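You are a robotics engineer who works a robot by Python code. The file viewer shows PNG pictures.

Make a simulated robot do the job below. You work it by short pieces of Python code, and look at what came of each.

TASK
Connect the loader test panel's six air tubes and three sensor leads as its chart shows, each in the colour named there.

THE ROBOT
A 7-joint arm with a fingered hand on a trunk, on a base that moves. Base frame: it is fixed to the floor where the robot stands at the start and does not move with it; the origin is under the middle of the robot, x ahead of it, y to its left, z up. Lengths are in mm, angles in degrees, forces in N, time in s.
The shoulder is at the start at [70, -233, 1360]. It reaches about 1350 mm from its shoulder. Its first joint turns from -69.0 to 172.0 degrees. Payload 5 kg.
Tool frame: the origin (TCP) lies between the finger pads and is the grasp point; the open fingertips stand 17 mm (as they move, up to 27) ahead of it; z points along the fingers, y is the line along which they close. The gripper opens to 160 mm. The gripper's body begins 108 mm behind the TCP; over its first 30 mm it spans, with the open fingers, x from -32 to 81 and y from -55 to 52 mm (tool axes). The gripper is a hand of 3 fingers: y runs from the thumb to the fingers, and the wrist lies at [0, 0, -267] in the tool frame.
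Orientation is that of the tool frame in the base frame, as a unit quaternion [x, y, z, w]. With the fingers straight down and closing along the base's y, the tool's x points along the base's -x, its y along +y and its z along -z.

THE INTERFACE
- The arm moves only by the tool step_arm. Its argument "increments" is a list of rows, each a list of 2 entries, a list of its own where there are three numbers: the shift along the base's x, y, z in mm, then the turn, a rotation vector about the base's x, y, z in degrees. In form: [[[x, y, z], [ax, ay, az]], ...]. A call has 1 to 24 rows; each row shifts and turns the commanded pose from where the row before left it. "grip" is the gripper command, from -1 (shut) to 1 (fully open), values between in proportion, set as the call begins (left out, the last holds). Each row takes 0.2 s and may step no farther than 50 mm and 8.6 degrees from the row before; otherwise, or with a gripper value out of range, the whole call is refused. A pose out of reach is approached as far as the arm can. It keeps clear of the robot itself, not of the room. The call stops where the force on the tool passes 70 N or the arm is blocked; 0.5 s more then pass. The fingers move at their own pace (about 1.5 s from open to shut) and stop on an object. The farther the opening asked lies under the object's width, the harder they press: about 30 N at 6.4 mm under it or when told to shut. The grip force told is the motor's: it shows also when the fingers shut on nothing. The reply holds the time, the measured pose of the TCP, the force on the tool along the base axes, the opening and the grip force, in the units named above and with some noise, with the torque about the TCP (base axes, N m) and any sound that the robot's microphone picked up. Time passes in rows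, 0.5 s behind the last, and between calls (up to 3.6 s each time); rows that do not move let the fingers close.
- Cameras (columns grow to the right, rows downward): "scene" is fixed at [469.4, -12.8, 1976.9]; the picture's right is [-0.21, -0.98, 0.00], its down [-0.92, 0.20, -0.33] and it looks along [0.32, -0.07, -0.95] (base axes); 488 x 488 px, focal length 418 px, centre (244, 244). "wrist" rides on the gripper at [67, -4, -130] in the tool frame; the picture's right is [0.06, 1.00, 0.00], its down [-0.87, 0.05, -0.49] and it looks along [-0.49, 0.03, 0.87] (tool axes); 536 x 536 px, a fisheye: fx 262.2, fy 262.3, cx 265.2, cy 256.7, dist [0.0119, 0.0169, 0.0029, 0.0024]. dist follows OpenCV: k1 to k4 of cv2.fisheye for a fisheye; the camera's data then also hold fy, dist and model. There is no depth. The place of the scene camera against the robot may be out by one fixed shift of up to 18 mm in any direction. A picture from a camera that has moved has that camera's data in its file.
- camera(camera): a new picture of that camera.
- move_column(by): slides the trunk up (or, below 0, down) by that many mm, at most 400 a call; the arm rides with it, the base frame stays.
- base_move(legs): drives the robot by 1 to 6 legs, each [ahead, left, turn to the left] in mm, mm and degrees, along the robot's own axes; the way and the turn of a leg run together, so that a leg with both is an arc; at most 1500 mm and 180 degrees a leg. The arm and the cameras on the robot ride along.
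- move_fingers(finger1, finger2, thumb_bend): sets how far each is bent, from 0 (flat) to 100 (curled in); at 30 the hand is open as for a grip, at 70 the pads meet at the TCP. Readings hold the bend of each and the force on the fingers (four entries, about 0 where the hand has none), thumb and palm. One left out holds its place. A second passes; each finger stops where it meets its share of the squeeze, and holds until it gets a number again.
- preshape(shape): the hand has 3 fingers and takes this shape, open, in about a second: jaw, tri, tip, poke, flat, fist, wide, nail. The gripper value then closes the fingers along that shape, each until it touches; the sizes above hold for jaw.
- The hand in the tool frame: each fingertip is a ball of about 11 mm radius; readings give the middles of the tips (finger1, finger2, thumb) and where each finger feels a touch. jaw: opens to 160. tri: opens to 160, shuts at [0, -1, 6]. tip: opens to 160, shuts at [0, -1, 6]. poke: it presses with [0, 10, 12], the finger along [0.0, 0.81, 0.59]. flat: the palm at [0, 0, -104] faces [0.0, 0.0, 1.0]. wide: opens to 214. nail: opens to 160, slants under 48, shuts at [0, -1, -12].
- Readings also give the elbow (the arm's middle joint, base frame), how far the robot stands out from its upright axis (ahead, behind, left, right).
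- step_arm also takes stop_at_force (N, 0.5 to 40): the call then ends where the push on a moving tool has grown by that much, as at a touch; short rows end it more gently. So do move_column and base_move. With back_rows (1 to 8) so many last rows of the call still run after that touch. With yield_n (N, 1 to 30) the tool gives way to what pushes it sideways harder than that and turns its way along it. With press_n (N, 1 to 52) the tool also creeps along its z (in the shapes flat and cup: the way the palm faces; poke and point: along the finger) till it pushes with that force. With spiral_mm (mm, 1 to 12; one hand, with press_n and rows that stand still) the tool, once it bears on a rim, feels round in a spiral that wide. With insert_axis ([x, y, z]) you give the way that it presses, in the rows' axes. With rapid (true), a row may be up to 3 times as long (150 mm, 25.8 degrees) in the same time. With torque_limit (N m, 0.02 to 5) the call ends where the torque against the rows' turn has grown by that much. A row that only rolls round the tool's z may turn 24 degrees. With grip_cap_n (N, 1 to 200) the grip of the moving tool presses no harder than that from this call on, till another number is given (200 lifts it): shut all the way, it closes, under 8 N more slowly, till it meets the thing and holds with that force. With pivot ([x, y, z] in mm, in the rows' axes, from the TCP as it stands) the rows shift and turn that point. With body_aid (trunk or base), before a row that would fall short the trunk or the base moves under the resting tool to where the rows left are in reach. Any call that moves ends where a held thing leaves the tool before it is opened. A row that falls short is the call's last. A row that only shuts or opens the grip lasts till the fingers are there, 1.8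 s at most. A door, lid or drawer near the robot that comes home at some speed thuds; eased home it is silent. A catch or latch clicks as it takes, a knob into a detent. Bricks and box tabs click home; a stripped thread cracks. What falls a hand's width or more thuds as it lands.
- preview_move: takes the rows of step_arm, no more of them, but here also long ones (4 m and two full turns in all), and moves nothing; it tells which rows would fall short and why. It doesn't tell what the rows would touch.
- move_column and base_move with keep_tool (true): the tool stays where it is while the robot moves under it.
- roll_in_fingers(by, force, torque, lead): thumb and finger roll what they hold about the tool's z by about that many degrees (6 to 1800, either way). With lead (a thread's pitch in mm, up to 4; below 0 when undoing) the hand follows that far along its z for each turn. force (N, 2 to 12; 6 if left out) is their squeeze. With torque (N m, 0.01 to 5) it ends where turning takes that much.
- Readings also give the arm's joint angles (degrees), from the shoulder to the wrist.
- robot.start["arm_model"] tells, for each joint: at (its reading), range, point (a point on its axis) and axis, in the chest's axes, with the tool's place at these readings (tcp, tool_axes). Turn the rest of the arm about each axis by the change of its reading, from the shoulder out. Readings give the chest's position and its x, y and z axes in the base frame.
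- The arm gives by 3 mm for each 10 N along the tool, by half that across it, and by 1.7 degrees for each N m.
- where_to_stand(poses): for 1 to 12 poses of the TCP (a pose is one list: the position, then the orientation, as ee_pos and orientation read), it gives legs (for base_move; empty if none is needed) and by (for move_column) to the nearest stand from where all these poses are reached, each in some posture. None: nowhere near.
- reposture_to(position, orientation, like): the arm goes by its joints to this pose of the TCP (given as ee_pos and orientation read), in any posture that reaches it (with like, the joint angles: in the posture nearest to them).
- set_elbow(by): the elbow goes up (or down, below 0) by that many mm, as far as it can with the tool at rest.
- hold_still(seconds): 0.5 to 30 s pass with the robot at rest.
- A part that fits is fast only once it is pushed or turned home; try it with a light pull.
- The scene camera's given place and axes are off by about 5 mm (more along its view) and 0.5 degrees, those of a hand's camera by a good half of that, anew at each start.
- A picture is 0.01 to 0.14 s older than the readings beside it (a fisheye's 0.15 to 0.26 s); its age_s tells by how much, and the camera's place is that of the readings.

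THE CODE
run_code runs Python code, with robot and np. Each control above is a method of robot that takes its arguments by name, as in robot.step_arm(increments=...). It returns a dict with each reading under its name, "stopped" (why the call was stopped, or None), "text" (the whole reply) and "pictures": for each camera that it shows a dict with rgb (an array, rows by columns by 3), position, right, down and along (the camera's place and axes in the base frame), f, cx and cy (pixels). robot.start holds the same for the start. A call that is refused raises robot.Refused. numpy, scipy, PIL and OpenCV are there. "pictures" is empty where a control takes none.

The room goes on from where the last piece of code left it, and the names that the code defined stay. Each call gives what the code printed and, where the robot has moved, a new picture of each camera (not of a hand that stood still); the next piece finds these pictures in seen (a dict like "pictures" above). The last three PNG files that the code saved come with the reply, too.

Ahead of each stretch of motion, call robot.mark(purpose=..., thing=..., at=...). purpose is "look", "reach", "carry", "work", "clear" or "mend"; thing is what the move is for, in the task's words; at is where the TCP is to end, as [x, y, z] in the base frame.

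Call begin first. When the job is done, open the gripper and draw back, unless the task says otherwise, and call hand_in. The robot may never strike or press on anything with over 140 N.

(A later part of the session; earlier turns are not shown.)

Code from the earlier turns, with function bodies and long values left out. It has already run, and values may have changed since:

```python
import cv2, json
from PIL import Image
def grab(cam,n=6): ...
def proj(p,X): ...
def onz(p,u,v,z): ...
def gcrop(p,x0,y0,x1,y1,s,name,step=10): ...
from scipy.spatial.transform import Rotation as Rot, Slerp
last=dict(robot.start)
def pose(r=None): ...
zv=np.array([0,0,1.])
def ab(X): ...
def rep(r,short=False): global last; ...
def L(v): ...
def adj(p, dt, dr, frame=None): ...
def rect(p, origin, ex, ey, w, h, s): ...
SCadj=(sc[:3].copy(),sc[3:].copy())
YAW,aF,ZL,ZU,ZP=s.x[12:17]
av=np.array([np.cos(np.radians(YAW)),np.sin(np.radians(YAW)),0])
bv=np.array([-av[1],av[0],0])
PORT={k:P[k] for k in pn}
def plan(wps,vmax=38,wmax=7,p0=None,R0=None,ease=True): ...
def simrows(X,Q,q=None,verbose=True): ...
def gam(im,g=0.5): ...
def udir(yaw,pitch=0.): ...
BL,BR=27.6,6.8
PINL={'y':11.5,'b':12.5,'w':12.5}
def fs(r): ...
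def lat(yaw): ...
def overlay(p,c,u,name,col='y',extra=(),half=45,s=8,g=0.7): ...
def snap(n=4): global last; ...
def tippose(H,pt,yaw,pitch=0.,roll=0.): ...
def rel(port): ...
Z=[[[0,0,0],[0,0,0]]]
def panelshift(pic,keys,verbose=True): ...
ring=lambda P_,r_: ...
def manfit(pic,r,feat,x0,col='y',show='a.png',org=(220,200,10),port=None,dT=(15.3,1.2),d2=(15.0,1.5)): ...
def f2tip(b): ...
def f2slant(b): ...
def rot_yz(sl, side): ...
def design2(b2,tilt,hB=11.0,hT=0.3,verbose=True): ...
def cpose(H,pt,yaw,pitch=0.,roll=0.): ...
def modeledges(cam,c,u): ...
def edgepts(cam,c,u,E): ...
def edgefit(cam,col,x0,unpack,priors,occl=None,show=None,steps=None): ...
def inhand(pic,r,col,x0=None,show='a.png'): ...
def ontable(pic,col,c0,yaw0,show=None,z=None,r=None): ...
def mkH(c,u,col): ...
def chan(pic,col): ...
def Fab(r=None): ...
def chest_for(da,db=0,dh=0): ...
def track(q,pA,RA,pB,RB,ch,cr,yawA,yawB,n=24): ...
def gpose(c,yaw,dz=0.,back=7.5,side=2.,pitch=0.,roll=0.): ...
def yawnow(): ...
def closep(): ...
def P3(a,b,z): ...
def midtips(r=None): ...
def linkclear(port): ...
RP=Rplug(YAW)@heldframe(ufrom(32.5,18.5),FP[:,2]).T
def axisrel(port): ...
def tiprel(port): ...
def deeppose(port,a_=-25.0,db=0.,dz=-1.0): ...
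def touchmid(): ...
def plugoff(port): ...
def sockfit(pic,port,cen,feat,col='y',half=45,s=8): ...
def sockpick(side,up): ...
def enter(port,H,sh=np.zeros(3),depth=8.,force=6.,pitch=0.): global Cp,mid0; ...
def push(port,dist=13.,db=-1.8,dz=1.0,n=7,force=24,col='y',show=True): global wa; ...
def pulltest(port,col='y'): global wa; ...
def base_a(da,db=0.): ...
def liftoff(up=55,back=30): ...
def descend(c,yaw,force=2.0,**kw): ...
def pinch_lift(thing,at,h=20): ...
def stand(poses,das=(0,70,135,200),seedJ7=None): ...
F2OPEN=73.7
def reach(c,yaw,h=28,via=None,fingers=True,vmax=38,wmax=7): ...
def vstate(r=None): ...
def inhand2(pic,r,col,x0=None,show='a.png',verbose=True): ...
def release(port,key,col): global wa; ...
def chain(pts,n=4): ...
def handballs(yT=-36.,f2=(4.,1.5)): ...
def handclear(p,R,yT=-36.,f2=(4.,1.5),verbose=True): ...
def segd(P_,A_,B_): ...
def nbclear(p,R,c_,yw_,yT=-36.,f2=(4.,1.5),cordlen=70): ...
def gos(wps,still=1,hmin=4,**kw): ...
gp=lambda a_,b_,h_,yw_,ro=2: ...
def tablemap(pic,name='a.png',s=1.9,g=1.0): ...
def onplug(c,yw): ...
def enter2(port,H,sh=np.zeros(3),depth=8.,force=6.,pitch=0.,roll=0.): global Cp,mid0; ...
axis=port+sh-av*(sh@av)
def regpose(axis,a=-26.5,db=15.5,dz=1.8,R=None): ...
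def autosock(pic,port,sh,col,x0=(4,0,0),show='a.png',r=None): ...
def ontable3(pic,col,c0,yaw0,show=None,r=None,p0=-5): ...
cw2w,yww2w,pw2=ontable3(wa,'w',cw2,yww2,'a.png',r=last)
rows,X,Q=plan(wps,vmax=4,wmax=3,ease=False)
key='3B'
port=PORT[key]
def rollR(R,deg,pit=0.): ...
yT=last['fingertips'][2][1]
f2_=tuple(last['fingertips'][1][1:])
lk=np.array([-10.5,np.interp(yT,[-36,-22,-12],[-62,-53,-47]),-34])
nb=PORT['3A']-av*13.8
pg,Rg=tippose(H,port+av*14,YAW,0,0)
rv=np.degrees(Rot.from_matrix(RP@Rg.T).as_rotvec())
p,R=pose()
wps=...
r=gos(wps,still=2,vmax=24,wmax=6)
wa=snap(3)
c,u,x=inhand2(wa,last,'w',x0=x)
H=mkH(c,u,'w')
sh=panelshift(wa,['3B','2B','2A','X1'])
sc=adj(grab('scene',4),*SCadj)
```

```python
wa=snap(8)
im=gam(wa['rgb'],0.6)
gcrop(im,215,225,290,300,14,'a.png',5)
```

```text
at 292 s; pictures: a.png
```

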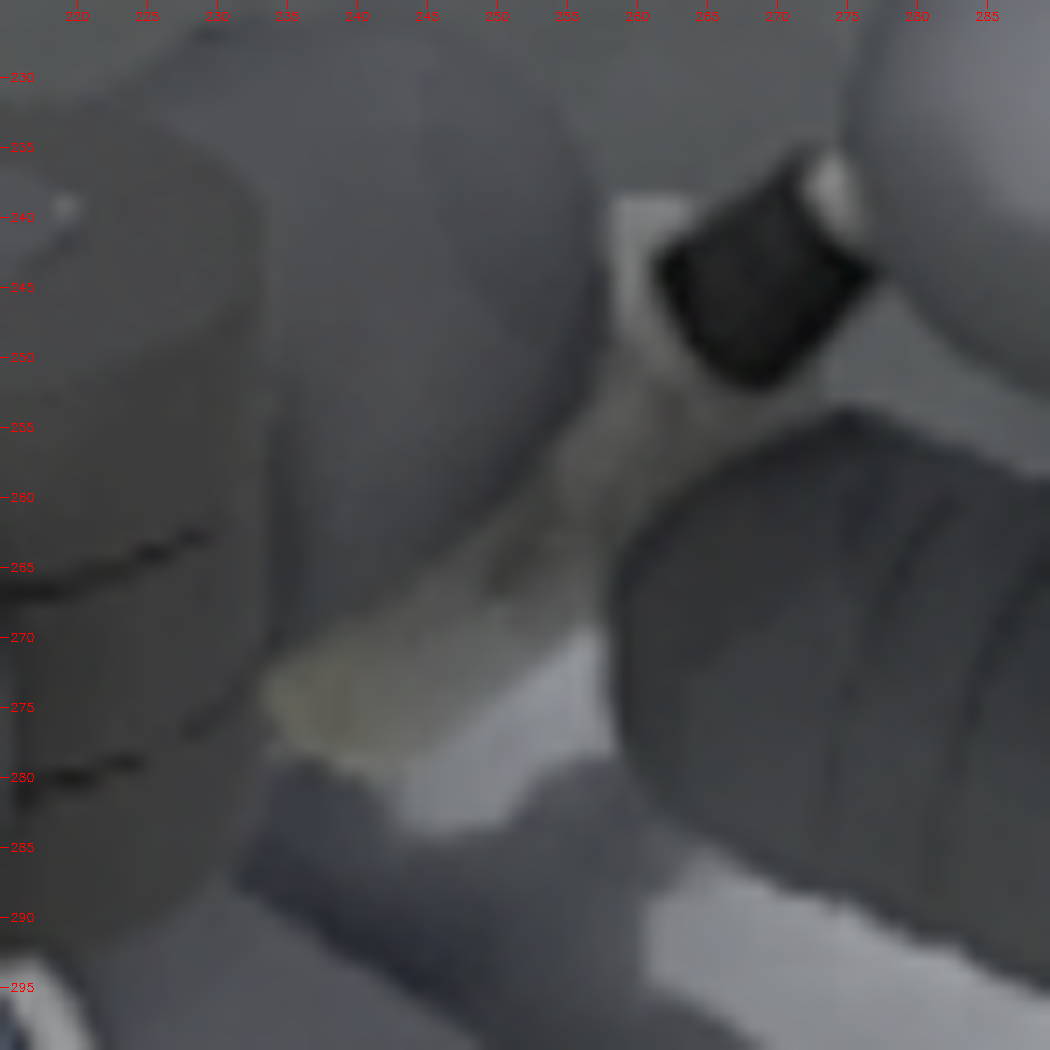

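```python
feat={'sil':[(440,742),(480,710),(520,678),(570,638)],'front':[(290,745),(320,763),(360,778),(395,778)],'boot':[(655,270),(668,320),(695,362),(730,385),(765,390)],'back':[(625,197),(650,195),(685,198)]}
c,u,x=manfit(wa,last,feat,[-14,-7,10,42,8],'w',org=(215,225,14),dT=(15.5,0.8),d2=(15.4,0.9))
H=mkH(c,u,'w'); rel(port)
```

```text
c [-13.66  -6.37  10.92] phi,tilt [39.91  7.71] sd [0.52 0.14 0.86 0.62 0.99] dT 15.7 d2 15.2 s_T -19.6 s_2 -23.2 tip [-33.65 -23.09  14.45] cost 2.7
   tip rel. port: along -24.3 left -2.0 up -1.0 | yaw -3.5 pitch 3.3
at 292 s; pictures: a.png
```

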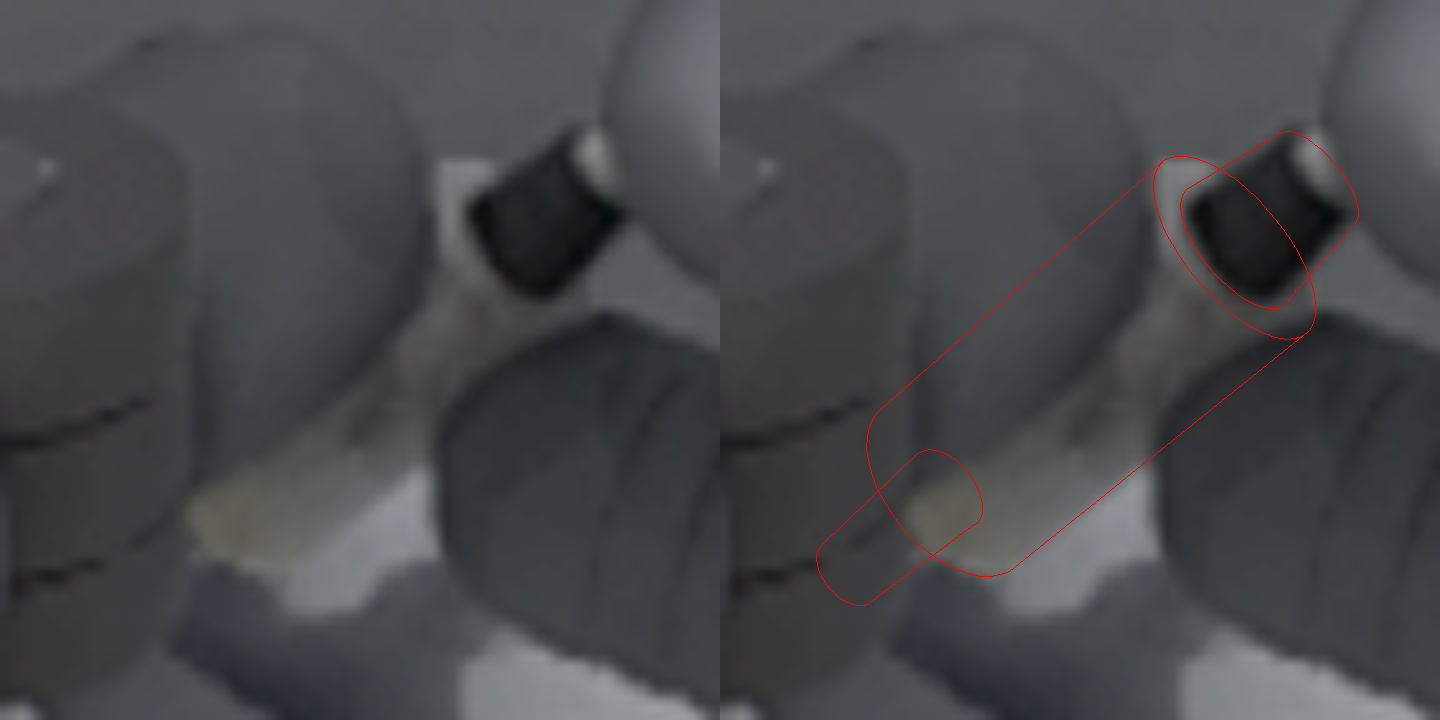

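```python
def linkc(p,R,port,yT=None):
    yT=last['fingertips'][2][1] if yT is None else yT
    return -((p+R@np.array([-10.5,np.interp(yT,[-36,-22,-12],[-62,-53,-47]),-34])-port)@av)
def enter3(port,H,sh=np.zeros(3),depth=8.,force=7.,pitch=0.,dyaw=0.,roll=0.,dz=0.8,db=0.,Rend=None,go=True):
    global Cp,mid0,axis
    mid0=midtips(); Cp=H['c']+H['u']*((mid0-H['c'])@H['u']); Lp=(H['tip']-Cp)@H['u']
    pt=axis=port+sh-av*(sh@av); Re=rollR(RP,roll) if Rend is None else Rend
    w1=tippose(H,pt-av*5,YAW+dyaw,pitch,roll); w2=tippose(H,pt+av*3,YAW+dyaw,pitch,roll); w3=(pt+av*(depth-Lp)+zv*dz+bv*db-Re@Cp,Re)
    rows1,X1_,Q1=plan([w1],vmax=5,wmax=2,ease=False)
    rows2,X2_,Q2=plan([w2],vmax=2.8,wmax=2,p0=w1[0],R0=w1[1],ease=False)
    rows3,X3_,Q3=plan([w3],vmax=1.7,wmax=2.5,p0=w2[0],R0=w2[1],ease=False)
    yT=last['fingertips'][2][1]; f2_=tuple(last['fingertips'][1][1:])
    hc=[handclear(x,q.as_matrix(),yT,f2_,False) for x,q in zip(X3_,Q3)]; lc=[linkc(x,q.as_matrix(),port) for x,q in zip(X3_,Q3)]
    print('   Lp %.1f box min %.1f link min %.1f turn %.1f rows %d'%(Lp,min(hc),min(lc),np.degrees((Q3[-1]*Q3[0].inv()).magnitude()),len(rows1+rows2+rows3)))
    if min(hc)<0 or min(lc)<2: raise RuntimeError('clearance')
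    if not go: return
    r=rep(robot.step_arm(increments=rows1+rows2+rows3+Z*2,stop_at_force=force)); fs(r); Fab(r); vstate()
    return r
robot.mark(purpose='work',thing='white air tube into 3B',at=L(tippose(H,port+av*12,YAW,10,12)[0]))
r=enter3(port,H,sh*0.8,depth=8,pitch=3,dyaw=-2,roll=12)
wa=snap(4); tiprel(port); overlay(wa,axis-av*(BL/2+5),av,'a.png','w',extra=[ring(port+sh,9.6)]); print(linkclear(port))
```

```text
Lp 33.9 box min 7.4 link min 8.7 turn 9.4 rows 11
ee_pos [919.5, -158.9, 878.6] | contact_force [1.4, -0.4, 0.7] | moment [-0.01, 0.02, -0.01] | opening 27.0 | grip_force 0.1 | joint angles [42.5, 5.7, -3.2, 52.2, -49.0, -79.6, -70.3] | elbow [375.1, -223.2, 1154.0] | STOP stopped in row 8: the force on the tool changed by as much as was asked; the commanded pose now lies on the row's line, as far along as the tool got
     ["joints allow a turn about the tool's z of: [360.0, -200.0]", "stopped in row 8: the force on the tool changed by as much as was asked; the commanded pose now lies on the row's line, as far along as the tool got"]
   tips [[15.0, 16.2, -9.6], [-14.7, -2.5, -3.0], [0.1, -19.8, 5.6]] [72.0, 76.0, 67.0] ff [0.1, 0.1, 0.1, 0.0, 0.0, 0.1] dist 24.3
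   F mean a,b,z [ 1.4 -0.2  0.7] now [ 1.4 -0.2  0.7]
   no touch on finger2
    f2 [-29.2   5.5   9.5] th [-28.7 -16.7  -0.4]
8.568597940760768
at 294 s; pictures: scene, wrist, a.png
```

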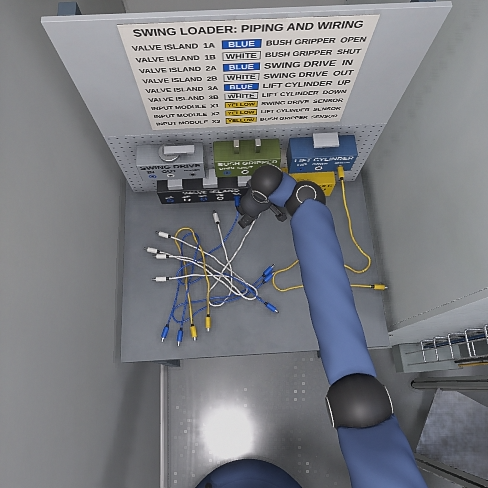

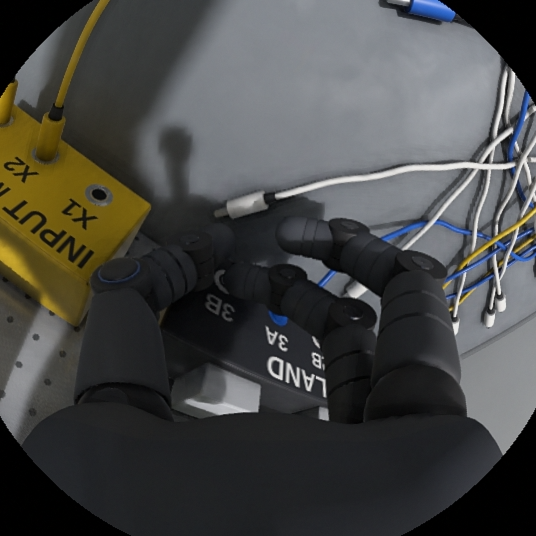

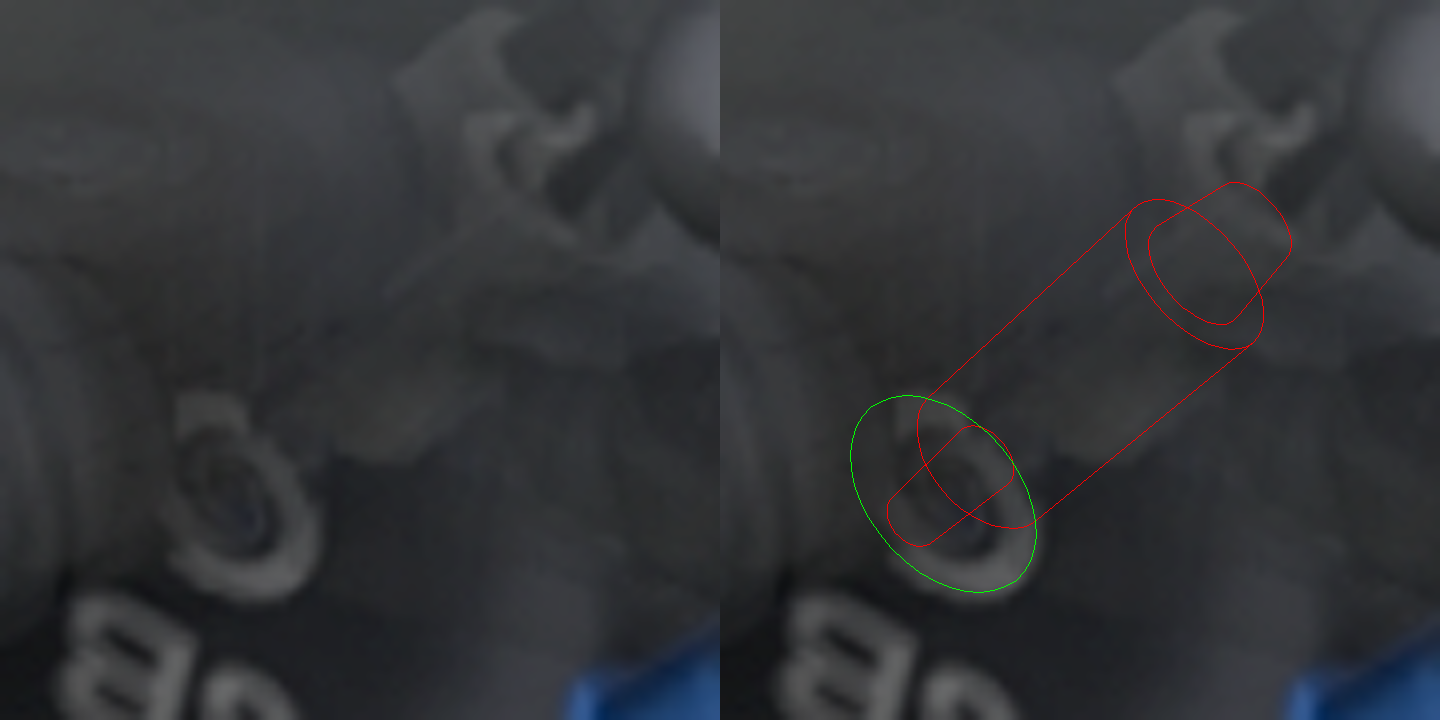

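```python
wa=snap(4); sc=adj(grab('scene',4),*SCadj); tablemap(sc,'c.png')
X=onz(wa,(247,204),827); print(X,ab(X))
cw2w,yww2w,pw2=ontable3(wa,'w',X,YAW-35,'a.png',r=last); print(ab(cw2w),yww2w-YAW)
sh_=panelshift(wa,['3B','X1','2B'])
im=gam(wa['rgb'],0.6); gcrop(im,190,240,330,350,8,'b.png',10)
```

```text
Traceback (most recent call last):
  File "code195", line 2, in <module>
    X=onz(wa,(247,204),827); print(X,ab(X))
TypeError: onz() missing 1 required positional argument: 'z'
at 294 s; pictures: c.png
```

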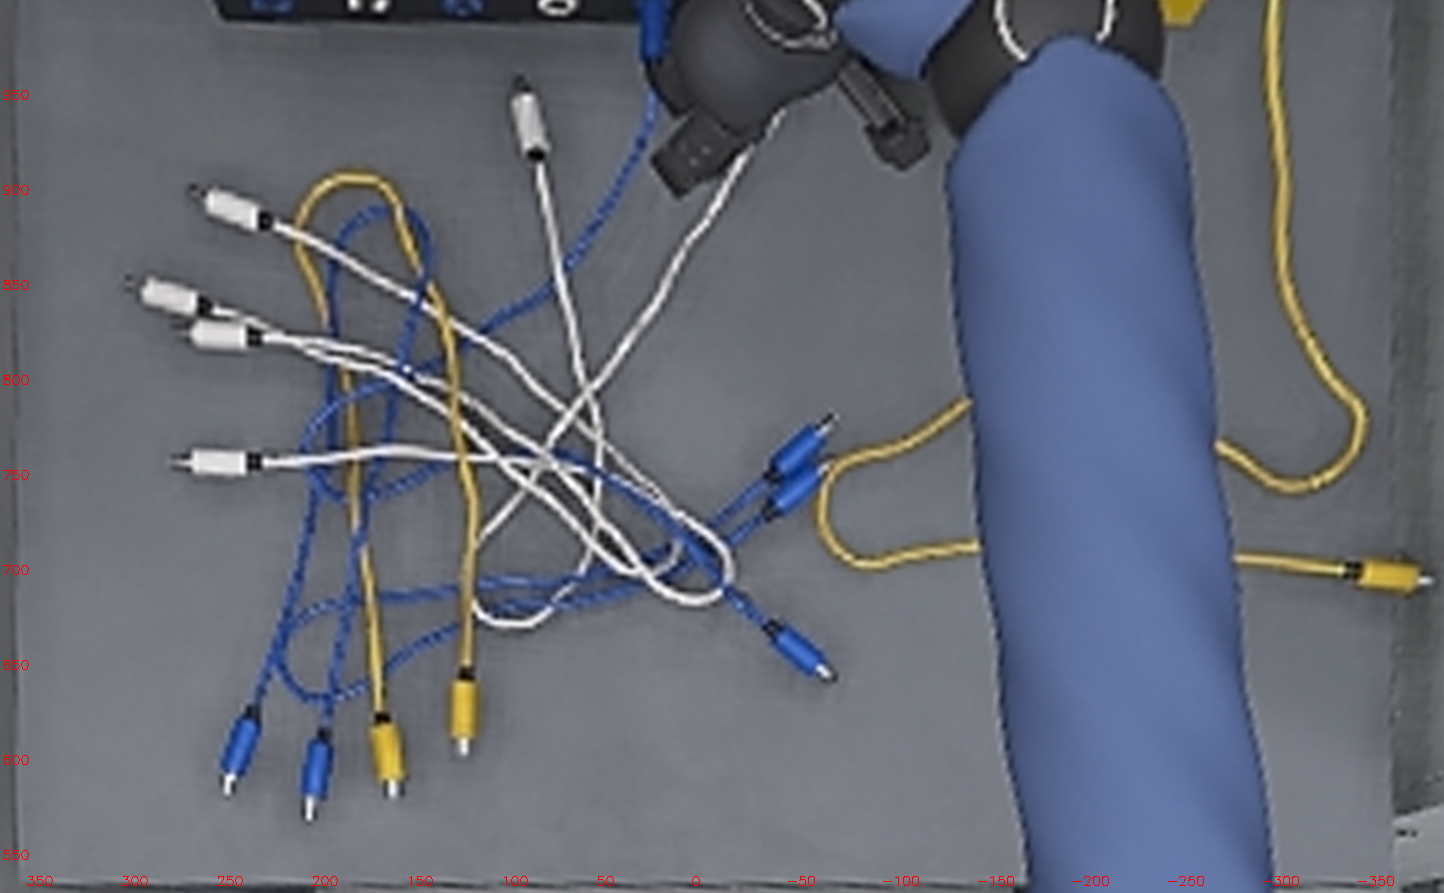

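```python
X=onz(wa,247,204,827); print(X,ab(X))
cw2w,yww2w,pw2=ontable3(wa,'w',X,YAW-35,'a.png',r=last); print(ab(cw2w),yww2w-YAW)
sh_=panelshift(wa,['3B','X1','2B'])
im=gam(wa['rgb'],0.6); gcrop(im,190,240,330,350,8,'b.png',10)
c0=np.r_[cw2w[:2],827]
for off in [0,10,20,30]:
    for pit in [2,-2,-6]:
        pg,Rg=gpose(c0,yww2w+off,0,side=0.5,pitch=pit,roll=1)
        print(off,pit,end=' '); handclear(pg,Rg,-29.,(4.,1.5),True); print('      3A',{k:v[:2] for k,v in nbclear(pg,Rg,PORT['3A']-av*13.8,YAW,-29.).items()})
```

```text
[ 926.49 -172.72  827.  ] (np.float64(941.799723238079), np.float64(-34.95326743496952))
ontable3 [ 926.61 -172.45  -36.84   -0.02] sd [0.1 0.1 0.6 1.1] {'boot': 17, 'front': 17, 'back': 6, 'sil': 26} rms 0.29
(np.float64(941.8771148327645), np.float64(-34.667513059382)) -28.4082492609227
   panel shift a,b,z [-0.3   1.81 -0.98] sd [0.75 0.44 0.84] ['X1'] cost 1.5
0 2    hand clear {'f1': 54.1, 'f2': 23.6, 'th': 36.3, 'body': 19.1}
      3A {'f1': (38.5, 14.1), 'f2': (6.9, 4.4), 'th': (64.0, 63.7)}
0 -2    hand clear {'f1': 52.9, 'f2': 22.4, 'th': 35.1, 'body': 11.7}
      3A {'f1': (35.3, 13.5), 'f2': (4.1, 2.9), 'th': (64.3, 64.7)}
0 -6    hand clear {'f1': 51.6, 'f2': 21.1, 'th': 33.7, 'body': 5.2}
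      3A {'f1': (31.9, 12.2), 'f2': (1.2, 1.5), 'th': (64.7, 65.7)}
10 2    hand clear {'f1': 60.6, 'f2': 29.5, 'th': 33.5, 'body': 29.9}
      3A {'f1': (47.3, 5.4), 'f2': (14.9, 1.1), 'th': (65.8, 66.7)}
10 -2    hand clear {'f1': 59.7, 'f2': 29.2, 'th': 32.3, 'body': 21.2}
      3A {'f1': (44.6, 5.9), 'f2': (12.1, 0.2), 'th': (65.8, 67.3)}
10 -6    hand clear {'f1': 58.8, 'f2': 28.6, 'th': 30.5, 'body': 12.8}
      3A {'f1': (41.7, 4.6), 'f2': (9.3, -0.4), 'th': (65.9, 68.0)}
20 2    hand clear {'f1': 64.6, 'f2': 32.5, 'th': 30.5, 'body': 40.7}
      3A {'f1': (56.2, -3.4), 'f2': (23.5, -4.6), 'th': (67.1, 69.0)}
20 -2    hand clear {'f1': 63.8, 'f2': 32.4, 'th': 29.1, 'body': 31.3}
      3A {'f1': (53.8, -4.0), 'f2': (21.3, -4.8), 'th': (66.8, 69.3)}
20 -6    hand clear {'f1': 62.8, 'f2': 32.2, 'th': 26.1, 'body': 21.9}
      3A {'f1': (51.3, -5.6), 'f2': (18.9, -4.6), 'th': (66.7, 69.7)}
30 2    hand clear {'f1': 67.4, 'f2': 35.4, 'th': 27.1, 'body': 49.4}
      3A {'f1': (64.4, 1.8), 'f2': (32.4, -12.6), 'th': (67.9, 70.8)}
30 -2    hand clear {'f1': 66.6, 'f2': 35.2, 'th': 24.0, 'body': 40.2}
      3A {'f1': (62.5, -2.6), 'f2': (30.2, -11.7), 'th': (67.3, 70.7)}
30 -6    hand clear {'f1': 65.7, 'f2': 35.0, 'th': 20.1, 'body': 30.9}
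      3A {'f1': (60.6, -6.3), 'f2': (27.9, -10.1), 'th': (66.9, 70.7)}
at 294 s; pictures: a.png, b.png
```

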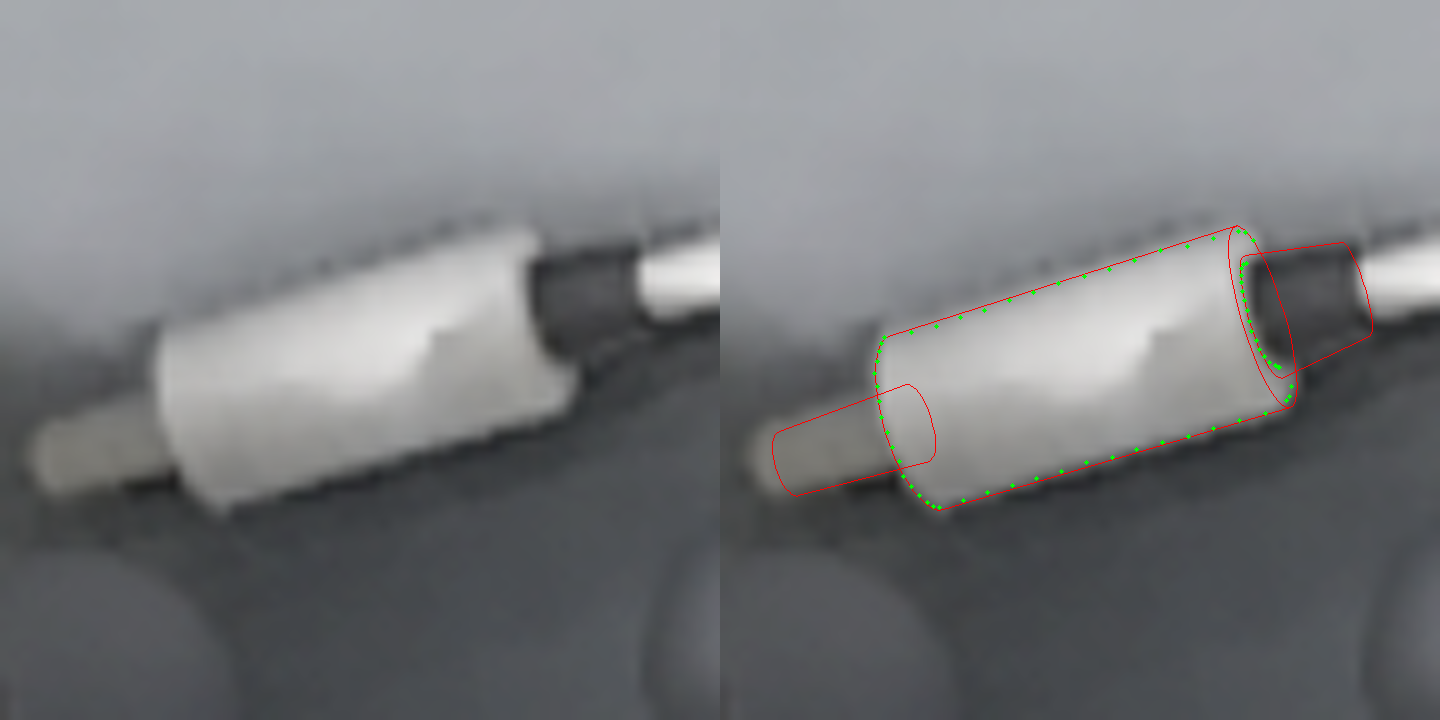

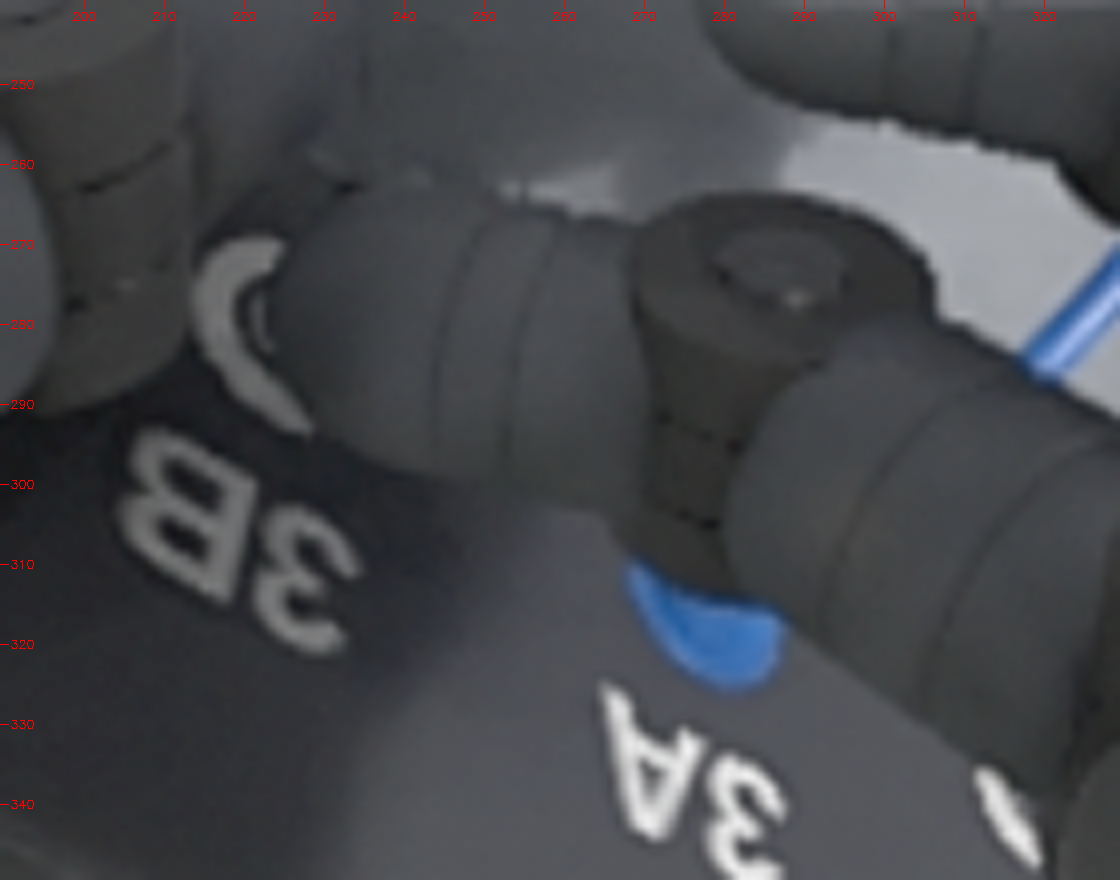

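```python
PINL['w']=14.; PINL['b']=14.
def obsclear(p,R,polys,yT=-29.,f2=(4.,1.5),parts=('f1','f2','th','body')):
    out=[]
    hb=handballs(yT,f2); C_=np.array([p+R@q_ for k in parts for q_,_ in hb[k]]); rr=np.array([r_ for k in parts for _,r_ in hb[k]])
    for pts,rad in polys:
        out.append(round(float(min((segd(C_,np.array(pts[i]),np.array(pts[i+1]))-rr).min() for i in range(len(pts)-1))-rad),1))
    return out
def plugobs(key): return ([PORT[key]-av*3,PORT[key]-av*24],7.3),([PORT[key]-av*27,PORT[key]-av*35],4.3)
tube3A=([P3(939,27,873),P3(912,30,866),P3(888,45,852),P3(873,58,840),P3(852,72,830)],2.6)
obs=[*plugobs('3A'),tube3A]
own=([c0-udir(yww2w)*9,c0+udir(yww2w)*9],7.3)
for off,rl in [(2,1),(2,4),(-4,1)]:
  yg=yww2w+off; kw=dict(side=0.5,pitch=-2,roll=rl); print(off,rl)
  for d in [0,-8,-16,-24,-32]:
    print(' ',d,[obsclear(*gpose(c0+lat(yg)*d,yg,h,**kw),obs) for h in [0,8,15,25,40,55]])
p,R=pose(); print(obsclear(p,R,obs))
```

```text
2 1
  0 [[4.7, 2.6, -0.3], [-0.3, -3.7, -5.1], [-4.0, -8.7, -9.8], [-6.3, -14.1, -15.4], [-0.9, -2.9, -5.0], [10.4, 10.6, 8.5]]
  -8 [[4.4, -1.4, -5.3], [0.9, -4.6, -10.8], [-1.5, -9.0, -15.7], [-1.5, -8.0, -10.8], [4.4, 1.1, -0.5], [14.7, 14.0, 11.8]]
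  -16 [[5.3, -2.3, -11.2], [3.3, -4.0, -15.0], [2.5, -5.3, -13.2], [2.9, -4.0, -5.7], [9.6, 6.1, 4.4], [19.7, 18.0, 15.7]]
  -24 [[8.3, 0.3, -11.2], [6.9, -0.6, -12.5], [6.2, -1.6, -9.6], [8.1, 1.3, -1.6], [14.6, 10.5, 8.9], [24.5, 22.4, 20.1]]
  -32 [[12.9, 5.3, -5.1], [12.0, 5.1, -4.7], [11.4, 4.3, -2.9], [13.0, 6.6, 2.9], [20.1, 15.6, 13.4], [29.4, 26.8, 24.3]]
2 4
  0 [[2.5, -0.3, -2.6], [-1.8, -6.4, -8.2], [-4.8, -10.8, -12.4], [-5.3, -12.1, -13.8], [1.2, -0.4, -3.2], [12.3, 13.0, 10.5]]
  -8 [[3.4, -1.9, -7.6], [0.0, -6.6, -13.0], [-1.5, -9.4, -14.6], [-0.3, -6.2, -8.4], [6.9, 4.1, 1.5], [17.1, 16.5, 13.7]]
  -16 [[5.2, -1.7, -14.2], [3.2, -4.7, -16.0], [3.1, -4.4, -10.8], [4.7, -1.6, -3.7], [12.0, 8.8, 6.4], [22.3, 21.0, 17.9]]
  -24 [[9.0, 1.8, -10.7], [7.2, -0.4, -10.4], [7.4, -0.1, -5.9], [10.3, 4.2, 0.9], [17.4, 13.7, 11.1], [27.2, 25.3, 22.4]]
  -32 [[14.2, 7.3, -3.1], [12.6, 5.8, -3.1], [12.8, 6.0, -0.4], [15.3, 9.4, 5.9], [22.9, 19.1, 16.1], [32.5, 30.1, 26.8]]
-4 1
  0 [[1.1, 1.5, 3.3], [-4.9, -4.3, -2.9], [-9.2, -9.4, -8.0], [-12.7, -16.5, -12.4], [-4.3, -3.2, -8.0], [8.5, 10.5, 6.4]]
  -8 [[-1.4, -4.6, -3.7], [-4.5, -7.3, -7.4], [-7.9, -13.6, -13.4], [-7.2, -11.8, -13.1], [0.4, -0.5, -3.9], [12.4, 13.1, 8.8]]
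  -16 [[-1.2, -7.9, -10.4], [-3.0, -9.1, -12.4], [-4.0, -11.2, -12.6], [-2.9, -9.0, -12.1], [5.7, 3.5, -0.6], [16.8, 16.4, 12.5]]
  -24 [[1.8, -6.2, -13.6], [0.7, -6.4, -14.3], [-0.1, -8.0, -13.3], [2.3, -3.8, -7.3], [10.4, 7.3, 3.5], [21.5, 20.3, 16.1]]
  -32 [[6.7, -0.8, -8.4], [6.2, -0.4, -12.8], [5.5, -1.5, -10.3], [7.5, 1.5, -2.3], [15.6, 12.0, 8.3], [26.1, 24.1, 19.9]]
[17.2, 15.8, 17.7]
at 294 s; pictures: none, as the robot has not moved
```

```python
for off,rl,pit in [(0,3,-4),(-8,3,-4),(8,3,-4)]:
  yg=yww2w+off; kw=dict(side=0.5,pitch=pit,roll=rl); print(off,rl)
  for sb in [10,20,30,45]:
   for d in [-3,-30]:
    print(' ',sb,d,[obsclear(*gpose(c0-udir(yww2w)*sb+lat(yww2w)*d,yg,h,**kw),obs) for h in [2,10,20,30,45]])
s=5; im=gam(rect(wa,P3(990,130,824),-bv,-av,240,200,s),0.8).copy()
for P_ in tube3A[0]:
    uv=proj(wa,P_); X=onz(wa,uv[0],uv[1],824); a_,b_=ab(X); cv2.circle(im,(int((130-b_)*s),int((990-a_)*s)),5,(255,0,0),1)
Image.fromarray(im).save('a.png')
im=gam(rect(sc,P3(990,130,824),-bv,-av,240,200,s),0.8).copy()
for P_ in tube3A[0]:
    uv=proj(sc,P_); X=onz(sc,uv[0],uv[1],824); a_,b_=ab(X); cv2.circle(im,(int((130-b_)*s),int((990-a_)*s)),5,(255,0,0),1)
Image.fromarray(im).save('b.png')
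```

```text
0 3
  10 -3 [[7.2, 2.3, -6.9], [3.8, -2.3, -11.6], [1.3, -6.6, -13.5], [2.3, -4.4, -5.6], [8.9, 5.3, 4.9]]
  10 -30 [[16.3, 8.8, -9.3], [15.3, 7.4, -7.2], [16.4, 9.0, 0.4], [19.5, 13.3, 9.1], [26.8, 22.2, 20.6]]
  20 -3 [[15.9, 10.2, -11.3], [12.5, 5.6, -12.1], [10.3, 2.7, -11.8], [10.0, 2.2, -5.5], [14.1, 8.3, 7.0]]
  20 -30 [[24.5, 16.7, -10.4], [23.7, 15.7, -6.6], [24.4, 16.7, 1.2], [26.3, 19.2, 9.0], [32.0, 26.3, 21.7]]
  30 -3 [[24.4, 18.2, -13.9], [21.7, 14.7, -11.4], [19.0, 11.2, -13.7], [18.5, 10.6, -4.6], [20.9, 14.0, 7.4]]
  30 -30 [[33.3, 25.5, -8.0], [32.5, 24.6, -2.6], [32.4, 24.5, 3.7], [33.9, 26.5, 10.8], [38.3, 31.8, 22.0]]
  45 -3 [[37.7, 31.1, -11.1], [34.9, 27.7, -14.3], [32.4, 24.7, -7.1], [31.3, 23.3, -1.8], [32.5, 24.9, 9.1]]
  45 -30 [[46.7, 39.0, -2.5], [45.6, 37.6, 2.8], [45.1, 37.1, 9.4], [45.7, 37.9, 15.8], [48.6, 41.4, 25.7]]
-8 3
  10 -3 [[0.1, -1.5, -1.8], [-3.9, -7.0, -7.2], [-7.2, -14.9, -14.9], [-4.5, -8.9, -12.7], [4.1, 3.1, 1.1]]
  10 -30 [[5.9, -1.2, -16.2], [4.5, -3.1, -11.4], [6.1, -0.7, -5.7], [10.7, 5.8, 2.0], [20.0, 17.1, 13.1]]
  20 -3 [[8.4, 4.4, -1.6], [4.7, -1.0, -7.9], [2.3, -5.0, -12.8], [2.7, -4.9, -8.2], [9.0, 4.4, 5.1]]
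  20 -30 [[13.8, 6.3, -14.2], [12.8, 4.8, -10.8], [13.9, 6.5, -1.6], [17.4, 10.8, 5.7], [24.9, 20.3, 16.9]]
  30 -3 [[17.1, 11.8, -6.4], [13.9, 7.5, -10.2], [11.7, 4.0, -15.2], [11.4, 3.6, -5.9], [15.3, 8.8, 5.7]]
  30 -30 [[22.6, 14.9, -15.1], [21.7, 13.8, -8.6], [22.7, 14.9, -1.8], [24.7, 17.5, 6.9], [30.9, 24.9, 19.5]]
  45 -3 [[30.6, 24.4, -13.5], [28.0, 21.1, -11.7], [25.6, 18.1, -10.3], [25.0, 17.0, -5.6], [27.2, 19.8, 6.9]]
  45 -30 [[36.5, 28.9, -8.9], [35.8, 28.0, -3.5], [35.7, 27.8, 3.6], [37.3, 29.5, 10.4], [41.4, 34.5, 21.4]]
8 3
  10 -3 [[15.1, 8.6, -16.0], [11.6, 4.5, -11.3], [9.7, 1.7, -11.3], [9.5, 2.2, -2.8], [14.0, 9.4, 9.5]]
  10 -30 [[27.0, 19.3, -4.1], [26.2, 18.3, -2.0], [26.7, 19.4, 4.4], [28.6, 21.8, 12.5], [34.0, 28.7, 24.7]]
  20 -3 [[23.1, 16.6, -10.5], [20.3, 13.0, -14.2], [17.6, 9.8, -9.9], [17.1, 9.4, -3.2], [19.7, 13.3, 9.1]]
  20 -30 [[35.2, 27.3, -2.6], [34.2, 26.5, 1.0], [34.0, 26.3, 7.2], [35.3, 28.2, 13.5], [39.6, 33.3, 24.6]]
  30 -3 [[31.6, 25.0, -11.9], [28.5, 21.3, -13.5], [26.0, 18.3, -9.0], [24.7, 16.8, -2.3], [26.4, 19.4, 9.3]]
  30 -30 [[43.4, 35.8, -0.1], [42.2, 34.3, 4.6], [41.7, 34.0, 10.5], [42.4, 34.8, 16.6], [45.4, 38.7, 26.3]]
  45 -3 [[44.2, 37.3, -14.1], [41.2, 34.0, -9.4], [38.5, 30.7, -3.1], [36.9, 29.0, 2.3], [37.3, 29.7, 12.3]]
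  45 -30 [[56.0, 48.4, 5.0], [54.4, 46.6, 9.7], [53.6, 45.7, 15.9], [53.4, 45.7, 21.7], [55.2, 48.1, 30.7]]
at 294 s; pictures: a.png, b.png
```

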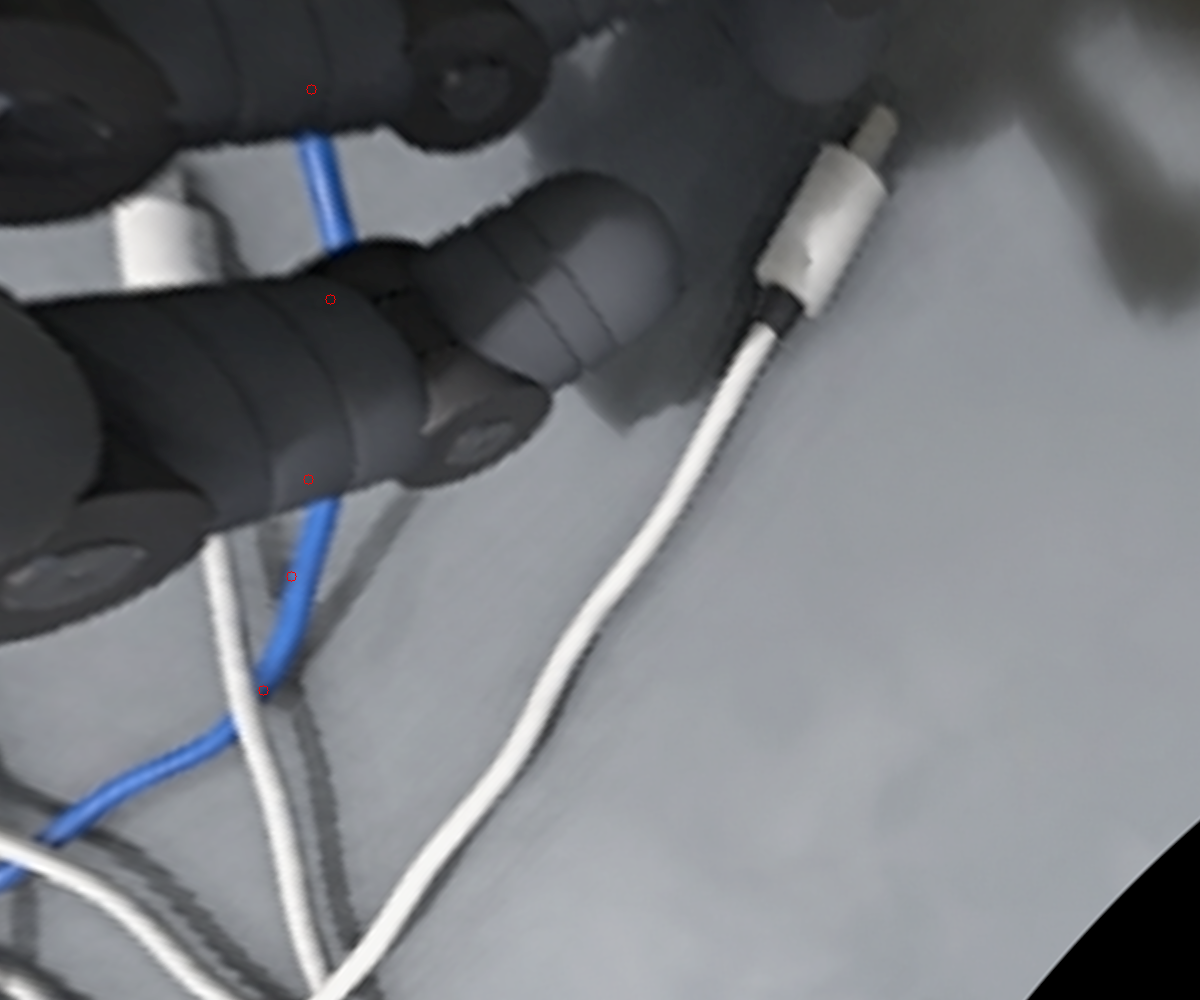

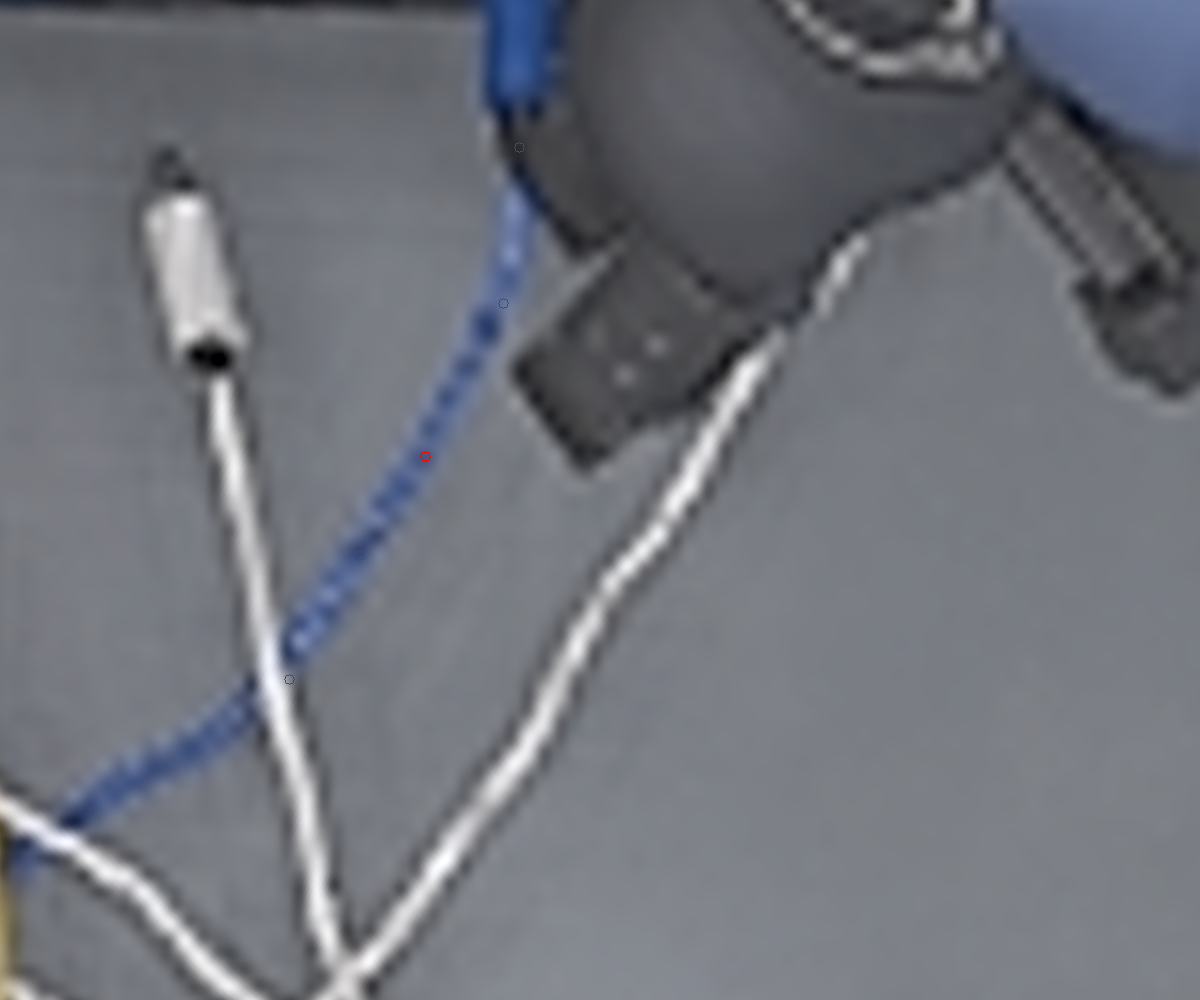

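```python
kw=dict(side=0.5,pitch=-5,roll=2)
yg=yww2w+22
cA=c0-udir(yww2w)*3+lat(yww2w)*2
sw=-lat(yww2w+8)*36
p,R=pose()
wps=[(p-av*14+zv*4,R),gpose(cA,yg,36,**kw)]
rows1,X1_,Q1=plan(wps,vmax=12,wmax=5)
print([obsclear(x,q.as_matrix(),obs) for x,q in zip(X1_,Q1)],[handclear(x,q.as_matrix(),-29.,(4.,1.5),False) for x,q in zip(X1_,Q1)])
wps2=[gpose(cA,yg,18,**kw),gpose(cA-lat(yg)*2,yg,5.5,**kw),gpose(cA+sw*0.5,yg-8,4.5,**kw),gpose(cA+sw,yg-22,4.5,**kw)]
rows2,X2_,Q2=plan(wps2,vmax=5,wmax=3,p0=wps[-1][0],R0=wps[-1][1],ease=False)
for x_,q in zip(X2_,Q2): print(obsclear(x_,q.as_matrix(),obs+[own]),handclear(x_,q.as_matrix(),-29.,(4.,1.5),False), {k:v[2] for k,v in nbclear(x_,q.as_matrix(),c0,yww2w,-29.).items()})
simrows(X2_,Q2)
```

```text
[[17.2, 15.8, 17.7], [20.9, 19.0, 20.3], [26.0, 23.2, 23.6], [25.4, 22.1, 22.1], [23.9, 20.2, 19.9], [21.6, 17.4, 16.1], [18.4, 13.1, 11.5], [15.1, 9.7, 6.4], [13.7, 7.9, 3.7]] [4.0, 7.9, 14.2, 17.2, 20.3, 23.3, 26.0, 25.9, 24.9]
[13.7, 7.9, 3.7, 22.1] 24.9 {'f1': 40.5, 'f2': 35.3, 'th': 38.2}
[13.4, 6.5, 0.4, 17.5] 24.9 {'f1': 35.6, 'f2': 30.5, 'th': 33.4}
[13.2, 6.0, -3.4, 12.9] 24.9 {'f1': 30.8, 'f2': 25.7, 'th': 28.6}
[13.6, 6.5, -7.4, 8.6] 24.9 {'f1': 26.0, 'f2': 20.9, 'th': 23.8}
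[14.6, 7.6, -10.4, 4.5] 25.2 {'f1': 21.2, 'f2': 16.0, 'th': 18.9}
[16.7, 9.4, -14.0, 0.4] 26.3 {'f1': 15.2, 'f2': 10.1, 'th': 13.0}
[18.5, 11.7, -15.4, -1.3] 27.8 {'f1': 10.6, 'f2': 5.5, 'th': 8.4}
[18.4, 11.6, -13.4, -3.1] 27.3 {'f1': 9.6, 'f2': 4.4, 'th': 7.3}
[18.5, 11.2, -14.8, -6.4] 27.1 {'f1': 9.2, 'f2': 4.0, 'th': 6.9}
[18.4, 10.9, -13.7, -8.9] 26.7 {'f1': 9.0, 'f2': 3.8, 'th': 6.7}
[16.6, 8.9, -11.3, -8.5] 25.5 {'f1': 9.0, 'f2': 3.8, 'th': 6.7}
[14.8, 7.3, -8.6, -6.6] 24.2 {'f1': 9.0, 'f2': 3.8, 'th': 6.7}
[13.0, 5.9, -6.0, -5.2] 22.8 {'f1': 9.0, 'f2': 3.8, 'th': 6.7}
[11.3, 4.7, -4.2, -4.1] 21.3 {'f1': 9.0, 'f2': 3.8, 'th': 6.7}
[9.5, 3.6, -5.7, -3.2] 19.6 {'f1': 9.0, 'f2': 3.8, 'th': 6.7}
sim end q [ 43.   7. -20.  48. -22. -87. -50.] min margin 28 min clear 32 rows 14
at 294 s; pictures: none, as the robot has not moved
```

```python
sw=-lat(yww2w+4)*46
robot.mark(purpose='mend',thing='white air tube end for 3B',at=L(gpose(cA+sw,yg-16,2,**kw)[0]))
r=rep(robot.step_arm(increments=rows1[:3])); 
r=rep(robot.move_fingers(thumb_bend=60,finger2=F2OPEN)); fs(r)
wps2=[gpose(cA,yg,36,**kw),gpose(cA,yg,18,**kw)]
rowsA,XA,QA=plan(wps2,vmax=10,wmax=5,ease=False)
wps3=[gpose(cA-lat(yg)*2,yg,5.5,**kw),gpose(cA+sw*0.5,yg-5,4.5,**kw),gpose(cA+sw,yg-16,4.5,**kw)]
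rowsB,XB,QB=plan(wps3,vmax=5,wmax=3,p0=wps2[-1][0],R0=wps2[-1][1],ease=False)
oc=[obsclear(x_,q.as_matrix(),obs,-32.) for x_,q in zip(np.r_[XA,XB],Rot.concatenate([QA,QB]))]; print(np.min(oc,0),oc[-1],len(rowsA+rowsB))
assert np.min(oc,0)[1]>3
r=rep(robot.step_arm(increments=rowsA+rowsB+Z,stop_at_force=4)); fs(r)
wa=snap(3); c2,y2_,_=ontable3(wa,'w',c0+sw*1.05,yww2w-10,'b.png',r=last); onplug(c2,y2_); print(ab(c2),y2_-YAW)
```

```text
ee_pos [906.2, -157.6, 883.9] | contact_force [-0.1, 0.5, -0.3] | moment [-0.04, -0.01, -0.03] | opening 24.5 | grip_force 0.1 | joint angles [40.7, 5.5, -4.5, 56.3, -48.1, -82.8, -67.2] | elbow [359.5, -221.6, 1139.0]  
     ["joints allow a turn about the tool's z of: [360.0, -200.0]"]
ee_pos [906.2, -157.5, 884.2] | contact_force [0.7, -0.1, -0.6] | moment [-0.02, 0.0, 0.03] | opening 32.6 | grip_force 0.1 | joint angles [40.6, 5.5, -4.5, 56.3, -48.1, -82.8, -67.1] | elbow [359.5, -221.6, 1139.0]  
     ['mean force: [0.06, -0.18, -0.05]']
   tips [[15.0, 16.2, -9.6], [-14.6, 3.8, 1.2], [-0.4, -26.3, 1.4]] [72.0, 73.0, 60.0] ff [0.0, 0.0, 0.0, 0.0, 0.0, 0.0] dist 33.3
[ 13.3   6.1 -16.3] [26.4, 20.2, 8.8] 16
ee_pos [886.5, -189.7, 834.7] | contact_force [-0.5, 0.5, 1.5] | moment [0.0, -0.02, 0.0] | opening 37.9 | grip_force 0.2 | joint angles [40.5, 7.9, -18.5, 53.1, -28.2, -86.7, -50.6] | elbow [358.5, -234.7, 1135.5]  
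     ['touch: [-, [-7.4, 0.6, 6.3], -]', "joints allow a turn about the tool's z of: [360.0, -220.0]"]
   tips [[15.0, 16.2, -9.6], [-15.3, 5.0, 3.0], [-0.1, -32.2, 5.2]] [72.0, 73.0, 60.0] ff [0.0, 0.2, 0.1, 0.1, 0.1, 0.0] dist 40.2
ontable3 [ 894.7  -207.76  -53.28  -10.86] sd [0.9 0.7 1.8 3.9] {'boot': 0, 'front': 0, 'back': 5, 'sil': 20} rms 0.38
   f2 s,l,z [-12.6  19.3   0.5]  th [  7.2 -15.2   6.3]  hand yaw off 22.8
(np.float64(915.4973238240977), np.float64(-74.27905691483133)) -44.84534862579766
at 301 s; pictures: scene, wrist, b.png
```

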